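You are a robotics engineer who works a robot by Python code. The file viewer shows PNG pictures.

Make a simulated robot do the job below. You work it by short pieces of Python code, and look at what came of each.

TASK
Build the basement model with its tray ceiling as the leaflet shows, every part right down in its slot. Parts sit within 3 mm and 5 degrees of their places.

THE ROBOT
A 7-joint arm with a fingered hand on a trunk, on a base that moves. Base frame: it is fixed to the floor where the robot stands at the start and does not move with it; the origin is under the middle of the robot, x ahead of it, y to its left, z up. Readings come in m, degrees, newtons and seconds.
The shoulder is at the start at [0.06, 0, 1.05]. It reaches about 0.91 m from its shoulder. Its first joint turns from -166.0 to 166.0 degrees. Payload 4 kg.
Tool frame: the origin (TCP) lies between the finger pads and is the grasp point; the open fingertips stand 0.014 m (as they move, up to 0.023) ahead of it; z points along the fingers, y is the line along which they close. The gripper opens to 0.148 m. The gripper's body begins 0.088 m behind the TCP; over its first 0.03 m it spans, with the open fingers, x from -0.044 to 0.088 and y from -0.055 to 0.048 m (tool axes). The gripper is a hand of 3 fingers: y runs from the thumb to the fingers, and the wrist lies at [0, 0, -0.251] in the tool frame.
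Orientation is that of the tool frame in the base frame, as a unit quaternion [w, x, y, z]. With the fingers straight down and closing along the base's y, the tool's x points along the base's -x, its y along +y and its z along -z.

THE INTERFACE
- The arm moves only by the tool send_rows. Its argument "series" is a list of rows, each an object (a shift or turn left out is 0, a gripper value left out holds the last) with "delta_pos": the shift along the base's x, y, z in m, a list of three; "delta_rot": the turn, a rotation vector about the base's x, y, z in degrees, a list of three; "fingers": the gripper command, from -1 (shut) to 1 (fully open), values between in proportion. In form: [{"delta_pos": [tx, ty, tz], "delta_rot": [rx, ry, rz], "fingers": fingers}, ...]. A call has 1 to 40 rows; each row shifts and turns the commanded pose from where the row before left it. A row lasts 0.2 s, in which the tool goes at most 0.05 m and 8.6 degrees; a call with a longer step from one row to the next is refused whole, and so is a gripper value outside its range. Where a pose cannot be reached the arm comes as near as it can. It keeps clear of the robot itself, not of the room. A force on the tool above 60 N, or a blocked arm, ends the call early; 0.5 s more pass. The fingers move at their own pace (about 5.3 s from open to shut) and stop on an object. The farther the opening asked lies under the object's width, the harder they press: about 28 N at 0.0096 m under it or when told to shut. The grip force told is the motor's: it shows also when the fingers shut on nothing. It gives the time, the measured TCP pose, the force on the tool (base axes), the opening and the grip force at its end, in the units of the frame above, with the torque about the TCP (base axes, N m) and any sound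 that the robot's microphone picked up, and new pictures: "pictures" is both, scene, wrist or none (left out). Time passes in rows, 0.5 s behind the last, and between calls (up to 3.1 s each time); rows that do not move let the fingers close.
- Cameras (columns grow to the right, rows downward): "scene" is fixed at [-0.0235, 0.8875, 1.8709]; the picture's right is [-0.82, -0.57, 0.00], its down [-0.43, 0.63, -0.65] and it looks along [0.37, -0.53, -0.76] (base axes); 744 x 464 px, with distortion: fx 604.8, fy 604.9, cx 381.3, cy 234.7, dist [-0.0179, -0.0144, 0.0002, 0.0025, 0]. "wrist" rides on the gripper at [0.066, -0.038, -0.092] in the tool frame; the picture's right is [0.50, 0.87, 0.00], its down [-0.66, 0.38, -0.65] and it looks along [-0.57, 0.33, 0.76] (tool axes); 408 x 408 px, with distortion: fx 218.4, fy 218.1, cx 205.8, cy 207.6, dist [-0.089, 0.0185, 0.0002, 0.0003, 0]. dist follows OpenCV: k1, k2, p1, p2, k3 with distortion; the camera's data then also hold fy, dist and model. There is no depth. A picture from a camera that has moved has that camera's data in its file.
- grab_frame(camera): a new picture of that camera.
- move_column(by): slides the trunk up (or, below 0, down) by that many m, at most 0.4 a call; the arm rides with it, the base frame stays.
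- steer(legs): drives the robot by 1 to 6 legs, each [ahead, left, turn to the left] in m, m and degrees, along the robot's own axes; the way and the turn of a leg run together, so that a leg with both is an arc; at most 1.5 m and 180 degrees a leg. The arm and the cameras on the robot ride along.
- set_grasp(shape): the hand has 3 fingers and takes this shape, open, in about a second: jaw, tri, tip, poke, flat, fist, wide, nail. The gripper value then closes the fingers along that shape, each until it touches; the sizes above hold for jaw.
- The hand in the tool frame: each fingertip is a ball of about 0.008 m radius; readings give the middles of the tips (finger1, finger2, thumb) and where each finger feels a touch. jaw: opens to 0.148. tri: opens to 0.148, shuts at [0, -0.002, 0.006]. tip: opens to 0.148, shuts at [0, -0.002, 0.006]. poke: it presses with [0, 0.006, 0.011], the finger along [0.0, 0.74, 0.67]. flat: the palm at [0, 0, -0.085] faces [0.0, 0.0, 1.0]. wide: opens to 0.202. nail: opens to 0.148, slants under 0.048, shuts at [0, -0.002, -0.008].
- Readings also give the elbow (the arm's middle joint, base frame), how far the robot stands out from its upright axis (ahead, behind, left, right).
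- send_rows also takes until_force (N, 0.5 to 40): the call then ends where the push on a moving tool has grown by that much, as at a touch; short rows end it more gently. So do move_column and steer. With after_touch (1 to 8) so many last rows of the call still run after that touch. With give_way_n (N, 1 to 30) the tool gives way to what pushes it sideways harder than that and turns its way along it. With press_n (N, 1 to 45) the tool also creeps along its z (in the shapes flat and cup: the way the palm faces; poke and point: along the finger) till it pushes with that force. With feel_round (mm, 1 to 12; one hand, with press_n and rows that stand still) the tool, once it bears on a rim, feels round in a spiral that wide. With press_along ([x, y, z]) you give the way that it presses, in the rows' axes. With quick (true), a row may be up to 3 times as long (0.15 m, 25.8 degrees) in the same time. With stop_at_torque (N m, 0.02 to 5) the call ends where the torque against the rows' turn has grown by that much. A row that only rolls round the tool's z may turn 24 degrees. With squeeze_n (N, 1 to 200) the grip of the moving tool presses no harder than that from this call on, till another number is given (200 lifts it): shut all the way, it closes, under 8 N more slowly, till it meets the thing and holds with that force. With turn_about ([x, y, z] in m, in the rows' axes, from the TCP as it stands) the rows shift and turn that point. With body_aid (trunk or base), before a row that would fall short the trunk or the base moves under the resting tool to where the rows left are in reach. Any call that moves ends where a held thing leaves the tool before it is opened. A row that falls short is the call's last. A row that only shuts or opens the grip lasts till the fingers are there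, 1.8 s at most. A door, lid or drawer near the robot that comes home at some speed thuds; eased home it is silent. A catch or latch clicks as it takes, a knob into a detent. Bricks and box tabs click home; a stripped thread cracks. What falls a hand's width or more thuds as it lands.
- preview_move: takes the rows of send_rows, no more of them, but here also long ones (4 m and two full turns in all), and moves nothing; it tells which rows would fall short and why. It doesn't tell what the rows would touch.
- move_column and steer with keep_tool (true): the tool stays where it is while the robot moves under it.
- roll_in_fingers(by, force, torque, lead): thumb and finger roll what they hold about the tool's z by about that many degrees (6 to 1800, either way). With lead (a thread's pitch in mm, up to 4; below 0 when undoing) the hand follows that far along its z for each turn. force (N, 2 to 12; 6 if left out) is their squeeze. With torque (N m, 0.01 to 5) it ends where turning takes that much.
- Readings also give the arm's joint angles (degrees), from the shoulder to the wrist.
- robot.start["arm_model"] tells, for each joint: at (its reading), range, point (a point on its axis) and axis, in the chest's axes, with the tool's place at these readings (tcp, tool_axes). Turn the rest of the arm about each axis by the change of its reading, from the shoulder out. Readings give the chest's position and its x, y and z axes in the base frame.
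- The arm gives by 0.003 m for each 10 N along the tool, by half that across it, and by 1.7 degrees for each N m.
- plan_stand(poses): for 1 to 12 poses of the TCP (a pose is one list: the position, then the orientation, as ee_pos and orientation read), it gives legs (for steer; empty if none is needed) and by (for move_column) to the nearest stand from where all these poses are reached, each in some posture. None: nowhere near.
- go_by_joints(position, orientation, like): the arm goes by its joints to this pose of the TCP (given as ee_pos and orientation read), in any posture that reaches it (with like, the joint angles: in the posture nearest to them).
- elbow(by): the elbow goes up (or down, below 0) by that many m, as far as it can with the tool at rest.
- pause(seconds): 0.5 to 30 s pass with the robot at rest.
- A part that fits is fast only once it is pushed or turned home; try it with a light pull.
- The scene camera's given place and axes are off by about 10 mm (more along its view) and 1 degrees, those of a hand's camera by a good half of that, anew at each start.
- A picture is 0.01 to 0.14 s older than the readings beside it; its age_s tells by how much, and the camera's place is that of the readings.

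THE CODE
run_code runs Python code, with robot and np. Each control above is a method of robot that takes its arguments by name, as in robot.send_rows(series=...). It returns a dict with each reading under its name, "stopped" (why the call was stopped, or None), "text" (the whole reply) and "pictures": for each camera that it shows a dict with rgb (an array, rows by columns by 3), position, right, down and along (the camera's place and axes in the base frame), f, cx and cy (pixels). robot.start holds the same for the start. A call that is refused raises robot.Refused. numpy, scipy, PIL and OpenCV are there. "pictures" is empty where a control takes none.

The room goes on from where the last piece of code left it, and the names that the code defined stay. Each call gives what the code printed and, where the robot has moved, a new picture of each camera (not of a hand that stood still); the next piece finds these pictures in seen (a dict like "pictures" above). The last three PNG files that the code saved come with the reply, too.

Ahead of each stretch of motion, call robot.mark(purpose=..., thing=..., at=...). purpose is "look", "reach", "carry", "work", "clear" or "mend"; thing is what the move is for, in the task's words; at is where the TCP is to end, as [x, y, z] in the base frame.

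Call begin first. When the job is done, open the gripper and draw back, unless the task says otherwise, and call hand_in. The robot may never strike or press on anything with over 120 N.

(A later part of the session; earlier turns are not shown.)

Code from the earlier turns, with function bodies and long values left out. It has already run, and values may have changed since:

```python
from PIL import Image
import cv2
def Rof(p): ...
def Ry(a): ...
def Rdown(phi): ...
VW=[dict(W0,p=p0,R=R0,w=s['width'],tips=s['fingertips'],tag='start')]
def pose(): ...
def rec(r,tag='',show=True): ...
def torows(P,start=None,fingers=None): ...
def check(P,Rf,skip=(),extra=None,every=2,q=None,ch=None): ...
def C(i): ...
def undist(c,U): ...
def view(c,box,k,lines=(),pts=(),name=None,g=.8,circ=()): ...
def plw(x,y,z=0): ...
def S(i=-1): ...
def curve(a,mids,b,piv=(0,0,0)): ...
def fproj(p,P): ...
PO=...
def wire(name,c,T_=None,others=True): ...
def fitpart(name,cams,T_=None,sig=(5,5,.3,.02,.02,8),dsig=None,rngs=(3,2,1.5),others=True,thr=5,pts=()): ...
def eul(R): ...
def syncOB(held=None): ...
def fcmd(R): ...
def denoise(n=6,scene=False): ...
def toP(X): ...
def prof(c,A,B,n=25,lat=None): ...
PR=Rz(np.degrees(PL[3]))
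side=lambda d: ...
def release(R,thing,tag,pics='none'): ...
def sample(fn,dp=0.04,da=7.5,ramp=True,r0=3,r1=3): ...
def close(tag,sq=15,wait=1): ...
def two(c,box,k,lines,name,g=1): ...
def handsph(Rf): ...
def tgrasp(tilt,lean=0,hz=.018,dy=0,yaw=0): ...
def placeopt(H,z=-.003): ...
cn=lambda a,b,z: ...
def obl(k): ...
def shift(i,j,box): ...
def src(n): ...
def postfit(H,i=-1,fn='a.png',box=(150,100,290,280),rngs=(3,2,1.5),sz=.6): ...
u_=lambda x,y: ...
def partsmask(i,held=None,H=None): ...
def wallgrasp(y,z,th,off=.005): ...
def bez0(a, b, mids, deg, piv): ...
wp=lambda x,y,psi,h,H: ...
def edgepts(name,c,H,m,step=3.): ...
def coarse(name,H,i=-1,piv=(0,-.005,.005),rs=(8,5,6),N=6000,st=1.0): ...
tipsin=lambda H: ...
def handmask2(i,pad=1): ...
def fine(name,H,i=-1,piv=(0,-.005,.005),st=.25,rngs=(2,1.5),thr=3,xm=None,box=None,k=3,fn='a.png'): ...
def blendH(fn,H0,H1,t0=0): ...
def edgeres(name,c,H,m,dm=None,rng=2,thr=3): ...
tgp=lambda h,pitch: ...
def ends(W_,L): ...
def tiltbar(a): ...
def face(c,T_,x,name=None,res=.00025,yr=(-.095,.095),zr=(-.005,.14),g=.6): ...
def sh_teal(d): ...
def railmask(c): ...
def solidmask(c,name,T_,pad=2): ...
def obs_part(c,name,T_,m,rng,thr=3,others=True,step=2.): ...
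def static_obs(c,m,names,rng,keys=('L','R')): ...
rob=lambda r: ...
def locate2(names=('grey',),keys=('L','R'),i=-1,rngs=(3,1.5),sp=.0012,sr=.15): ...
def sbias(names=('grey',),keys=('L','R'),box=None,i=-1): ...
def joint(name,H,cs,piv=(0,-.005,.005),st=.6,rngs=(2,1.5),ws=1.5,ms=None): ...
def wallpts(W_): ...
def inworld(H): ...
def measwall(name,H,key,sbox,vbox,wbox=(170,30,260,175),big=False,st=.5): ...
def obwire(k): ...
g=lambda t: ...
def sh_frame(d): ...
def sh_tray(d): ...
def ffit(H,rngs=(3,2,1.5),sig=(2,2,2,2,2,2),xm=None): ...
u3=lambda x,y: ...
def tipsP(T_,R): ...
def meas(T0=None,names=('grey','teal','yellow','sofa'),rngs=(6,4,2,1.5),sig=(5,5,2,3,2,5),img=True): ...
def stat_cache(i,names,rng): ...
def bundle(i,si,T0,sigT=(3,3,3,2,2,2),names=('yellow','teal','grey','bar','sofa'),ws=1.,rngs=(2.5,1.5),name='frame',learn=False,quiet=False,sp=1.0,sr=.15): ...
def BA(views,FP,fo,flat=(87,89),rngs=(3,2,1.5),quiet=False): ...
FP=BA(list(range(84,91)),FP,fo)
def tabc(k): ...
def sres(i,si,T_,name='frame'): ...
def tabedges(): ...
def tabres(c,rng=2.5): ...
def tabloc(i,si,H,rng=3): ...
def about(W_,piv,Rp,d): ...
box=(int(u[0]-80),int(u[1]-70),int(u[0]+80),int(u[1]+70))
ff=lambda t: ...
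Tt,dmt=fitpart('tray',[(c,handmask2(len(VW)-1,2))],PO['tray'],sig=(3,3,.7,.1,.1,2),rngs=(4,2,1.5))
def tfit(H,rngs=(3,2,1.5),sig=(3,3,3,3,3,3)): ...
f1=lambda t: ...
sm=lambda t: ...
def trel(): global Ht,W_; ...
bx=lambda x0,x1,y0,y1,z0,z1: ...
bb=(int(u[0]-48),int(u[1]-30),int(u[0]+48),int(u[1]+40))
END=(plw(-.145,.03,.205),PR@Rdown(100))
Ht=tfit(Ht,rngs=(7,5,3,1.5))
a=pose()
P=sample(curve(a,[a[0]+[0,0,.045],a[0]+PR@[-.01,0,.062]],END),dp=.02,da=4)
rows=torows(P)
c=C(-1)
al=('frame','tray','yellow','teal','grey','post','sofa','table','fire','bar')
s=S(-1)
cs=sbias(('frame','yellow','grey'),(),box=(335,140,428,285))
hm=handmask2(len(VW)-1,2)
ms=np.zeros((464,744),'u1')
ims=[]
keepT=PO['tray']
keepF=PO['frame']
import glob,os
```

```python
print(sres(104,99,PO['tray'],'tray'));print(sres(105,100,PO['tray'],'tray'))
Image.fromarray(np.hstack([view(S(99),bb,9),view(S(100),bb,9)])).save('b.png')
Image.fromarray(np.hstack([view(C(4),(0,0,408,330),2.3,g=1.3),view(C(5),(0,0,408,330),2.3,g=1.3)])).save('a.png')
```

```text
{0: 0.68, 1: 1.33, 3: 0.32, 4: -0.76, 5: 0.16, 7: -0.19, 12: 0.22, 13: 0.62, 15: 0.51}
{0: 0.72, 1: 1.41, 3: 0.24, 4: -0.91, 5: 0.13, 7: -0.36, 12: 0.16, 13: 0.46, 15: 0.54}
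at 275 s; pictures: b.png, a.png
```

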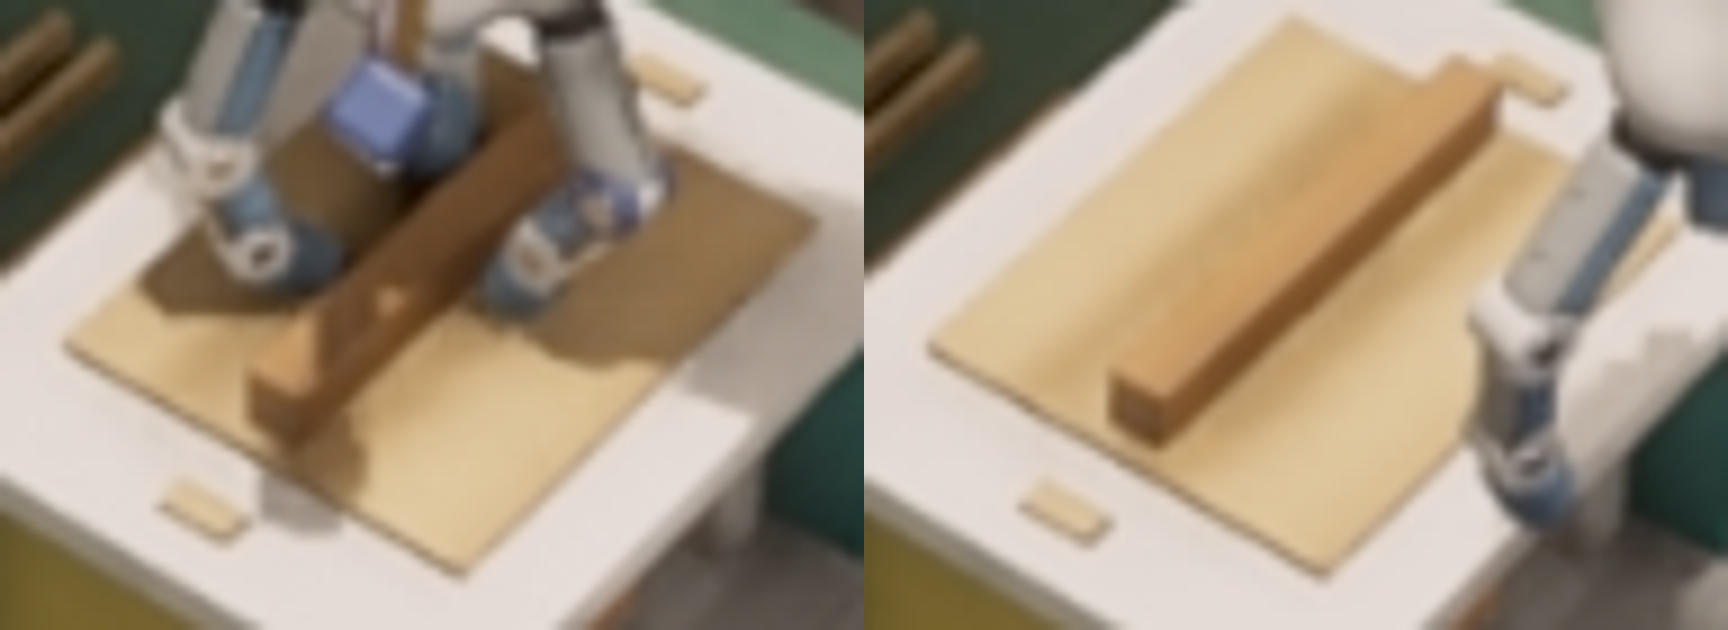

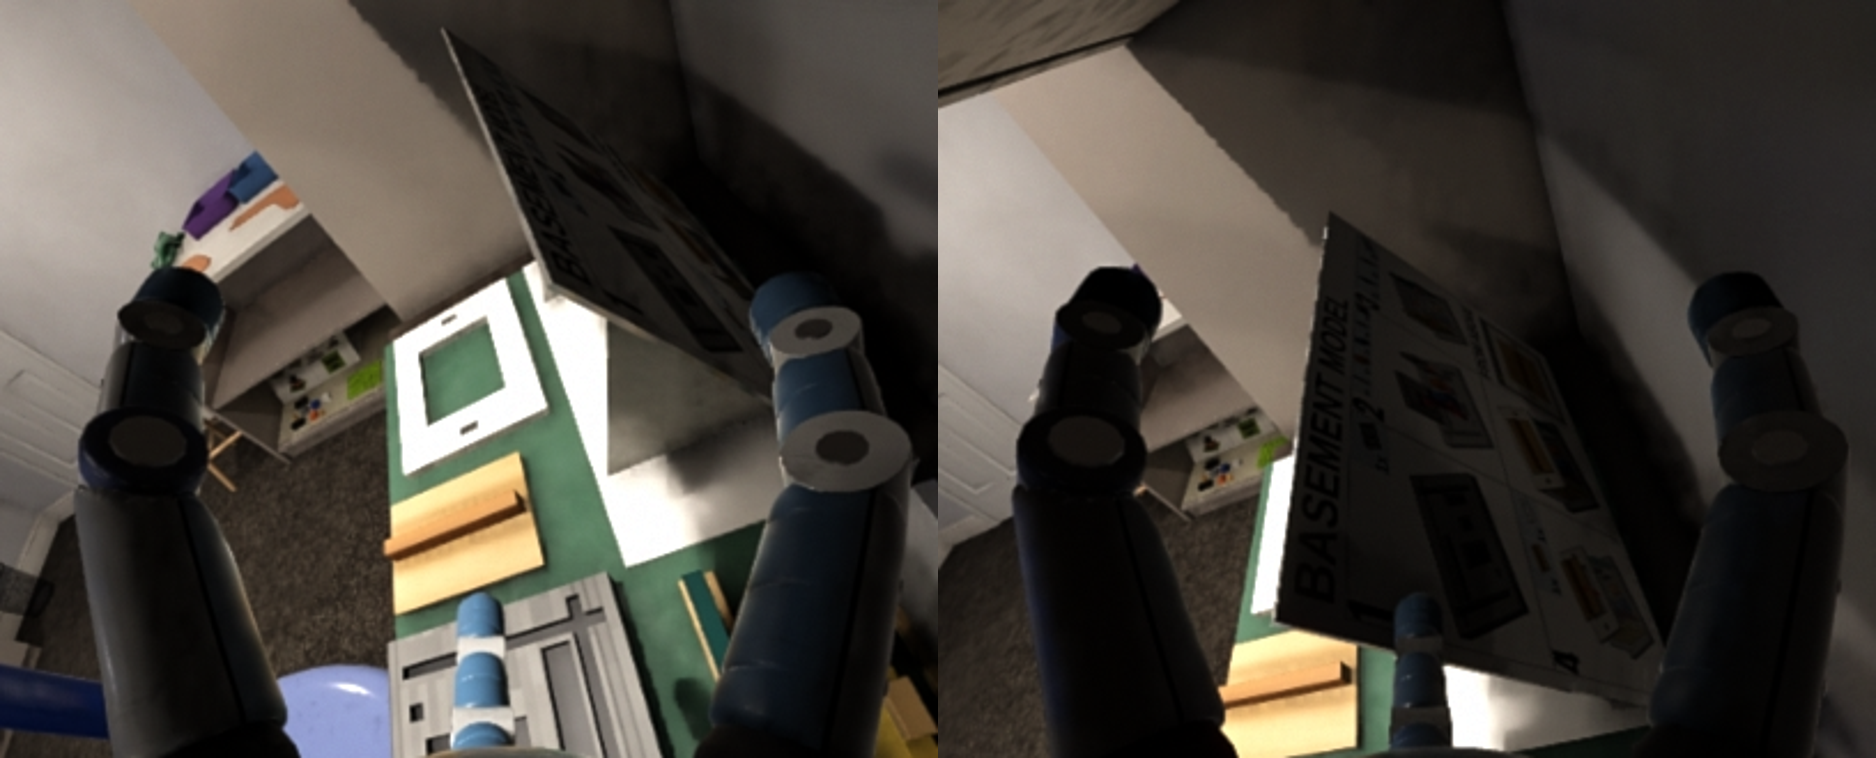

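```python
c5=C(5);cor=np.array([[1277-938,622],[1331-938,212],[1541-938,345],[1700-938,712]])/2.3
n=undist(c5,cor);n=n[:,:2]/n[:,2:3] if n.shape[1]==3 else n
Wd,Hd=1400,1000
M=cv2.getPerspectiveTransform(np.float32([[0,0],[Wd,0],[Wd,Hd],[0,Hd]]),np.float32(n))
g=np.stack(np.meshgrid(np.arange(Wd),np.arange(Hd)),-1).reshape(-1,2);q_=np.c_[g,np.ones(len(g))]@M.T;q_/=q_[:,2:]
U=fproj(c5,c5['position']+q_@Rof(c5).T).reshape(Hd,Wd,2).astype('f4')
im=cv2.remap(np.asarray(c5['rgb'],'f4'),U[...,0],U[...,1],cv2.INTER_CUBIC)
bg=cv2.GaussianBlur(cv2.medianBlur(im.mean(2).clip(0,255).astype('u1'),255).astype('f4'),(0,0),60)
Image.fromarray((im/bg[...,None]*190).clip(0,255).astype('u1')).save('a.png')
```

```text
at 275 s; pictures: a.png
```

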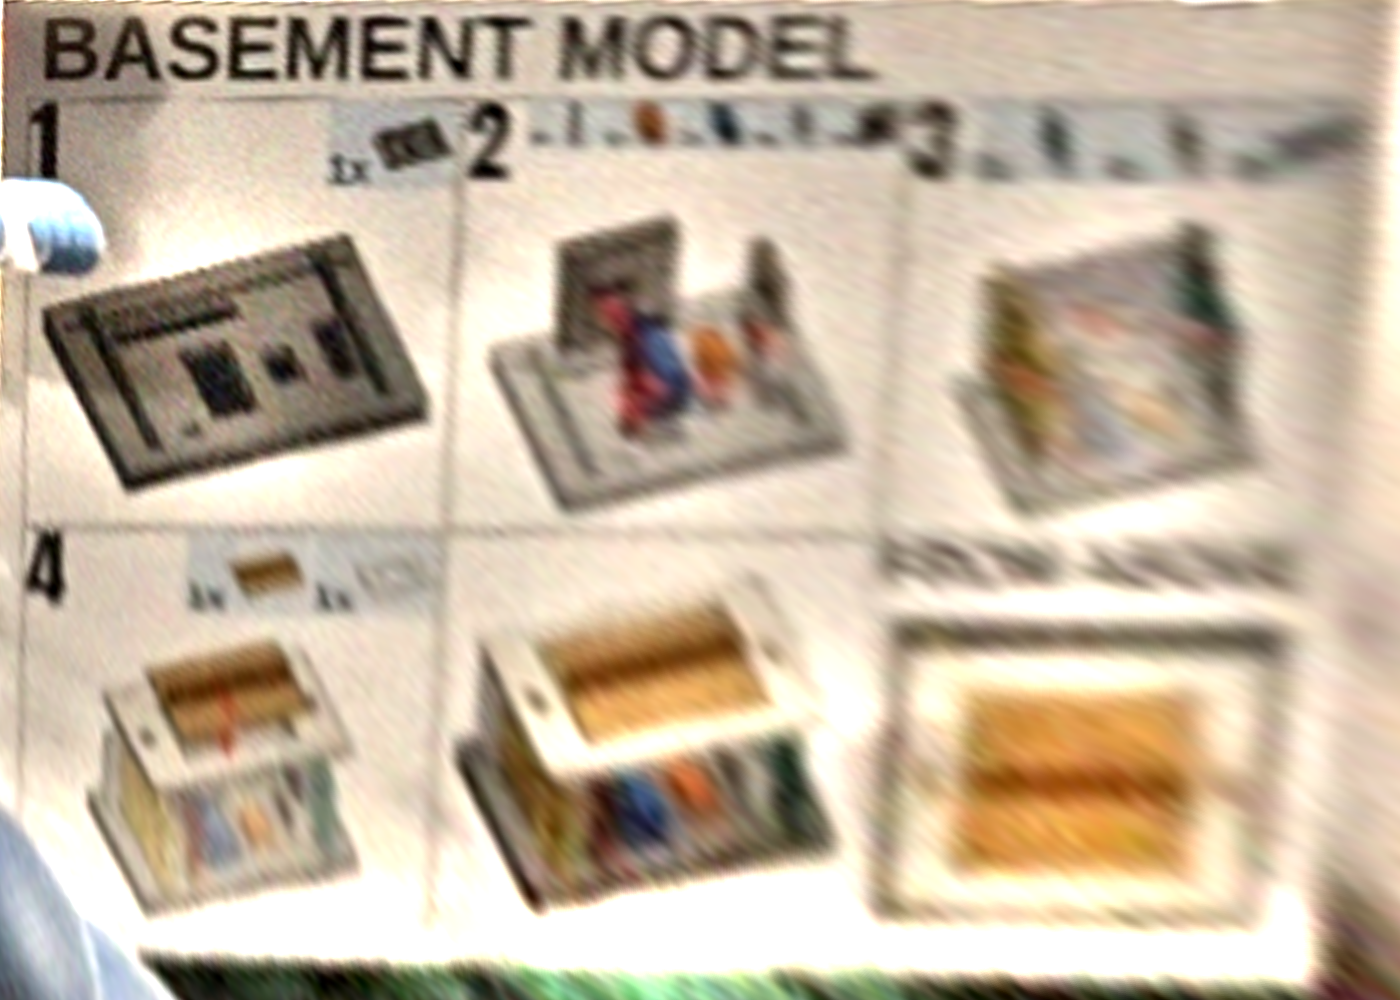

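Request:
hand_in()

```text
Handed in.
```

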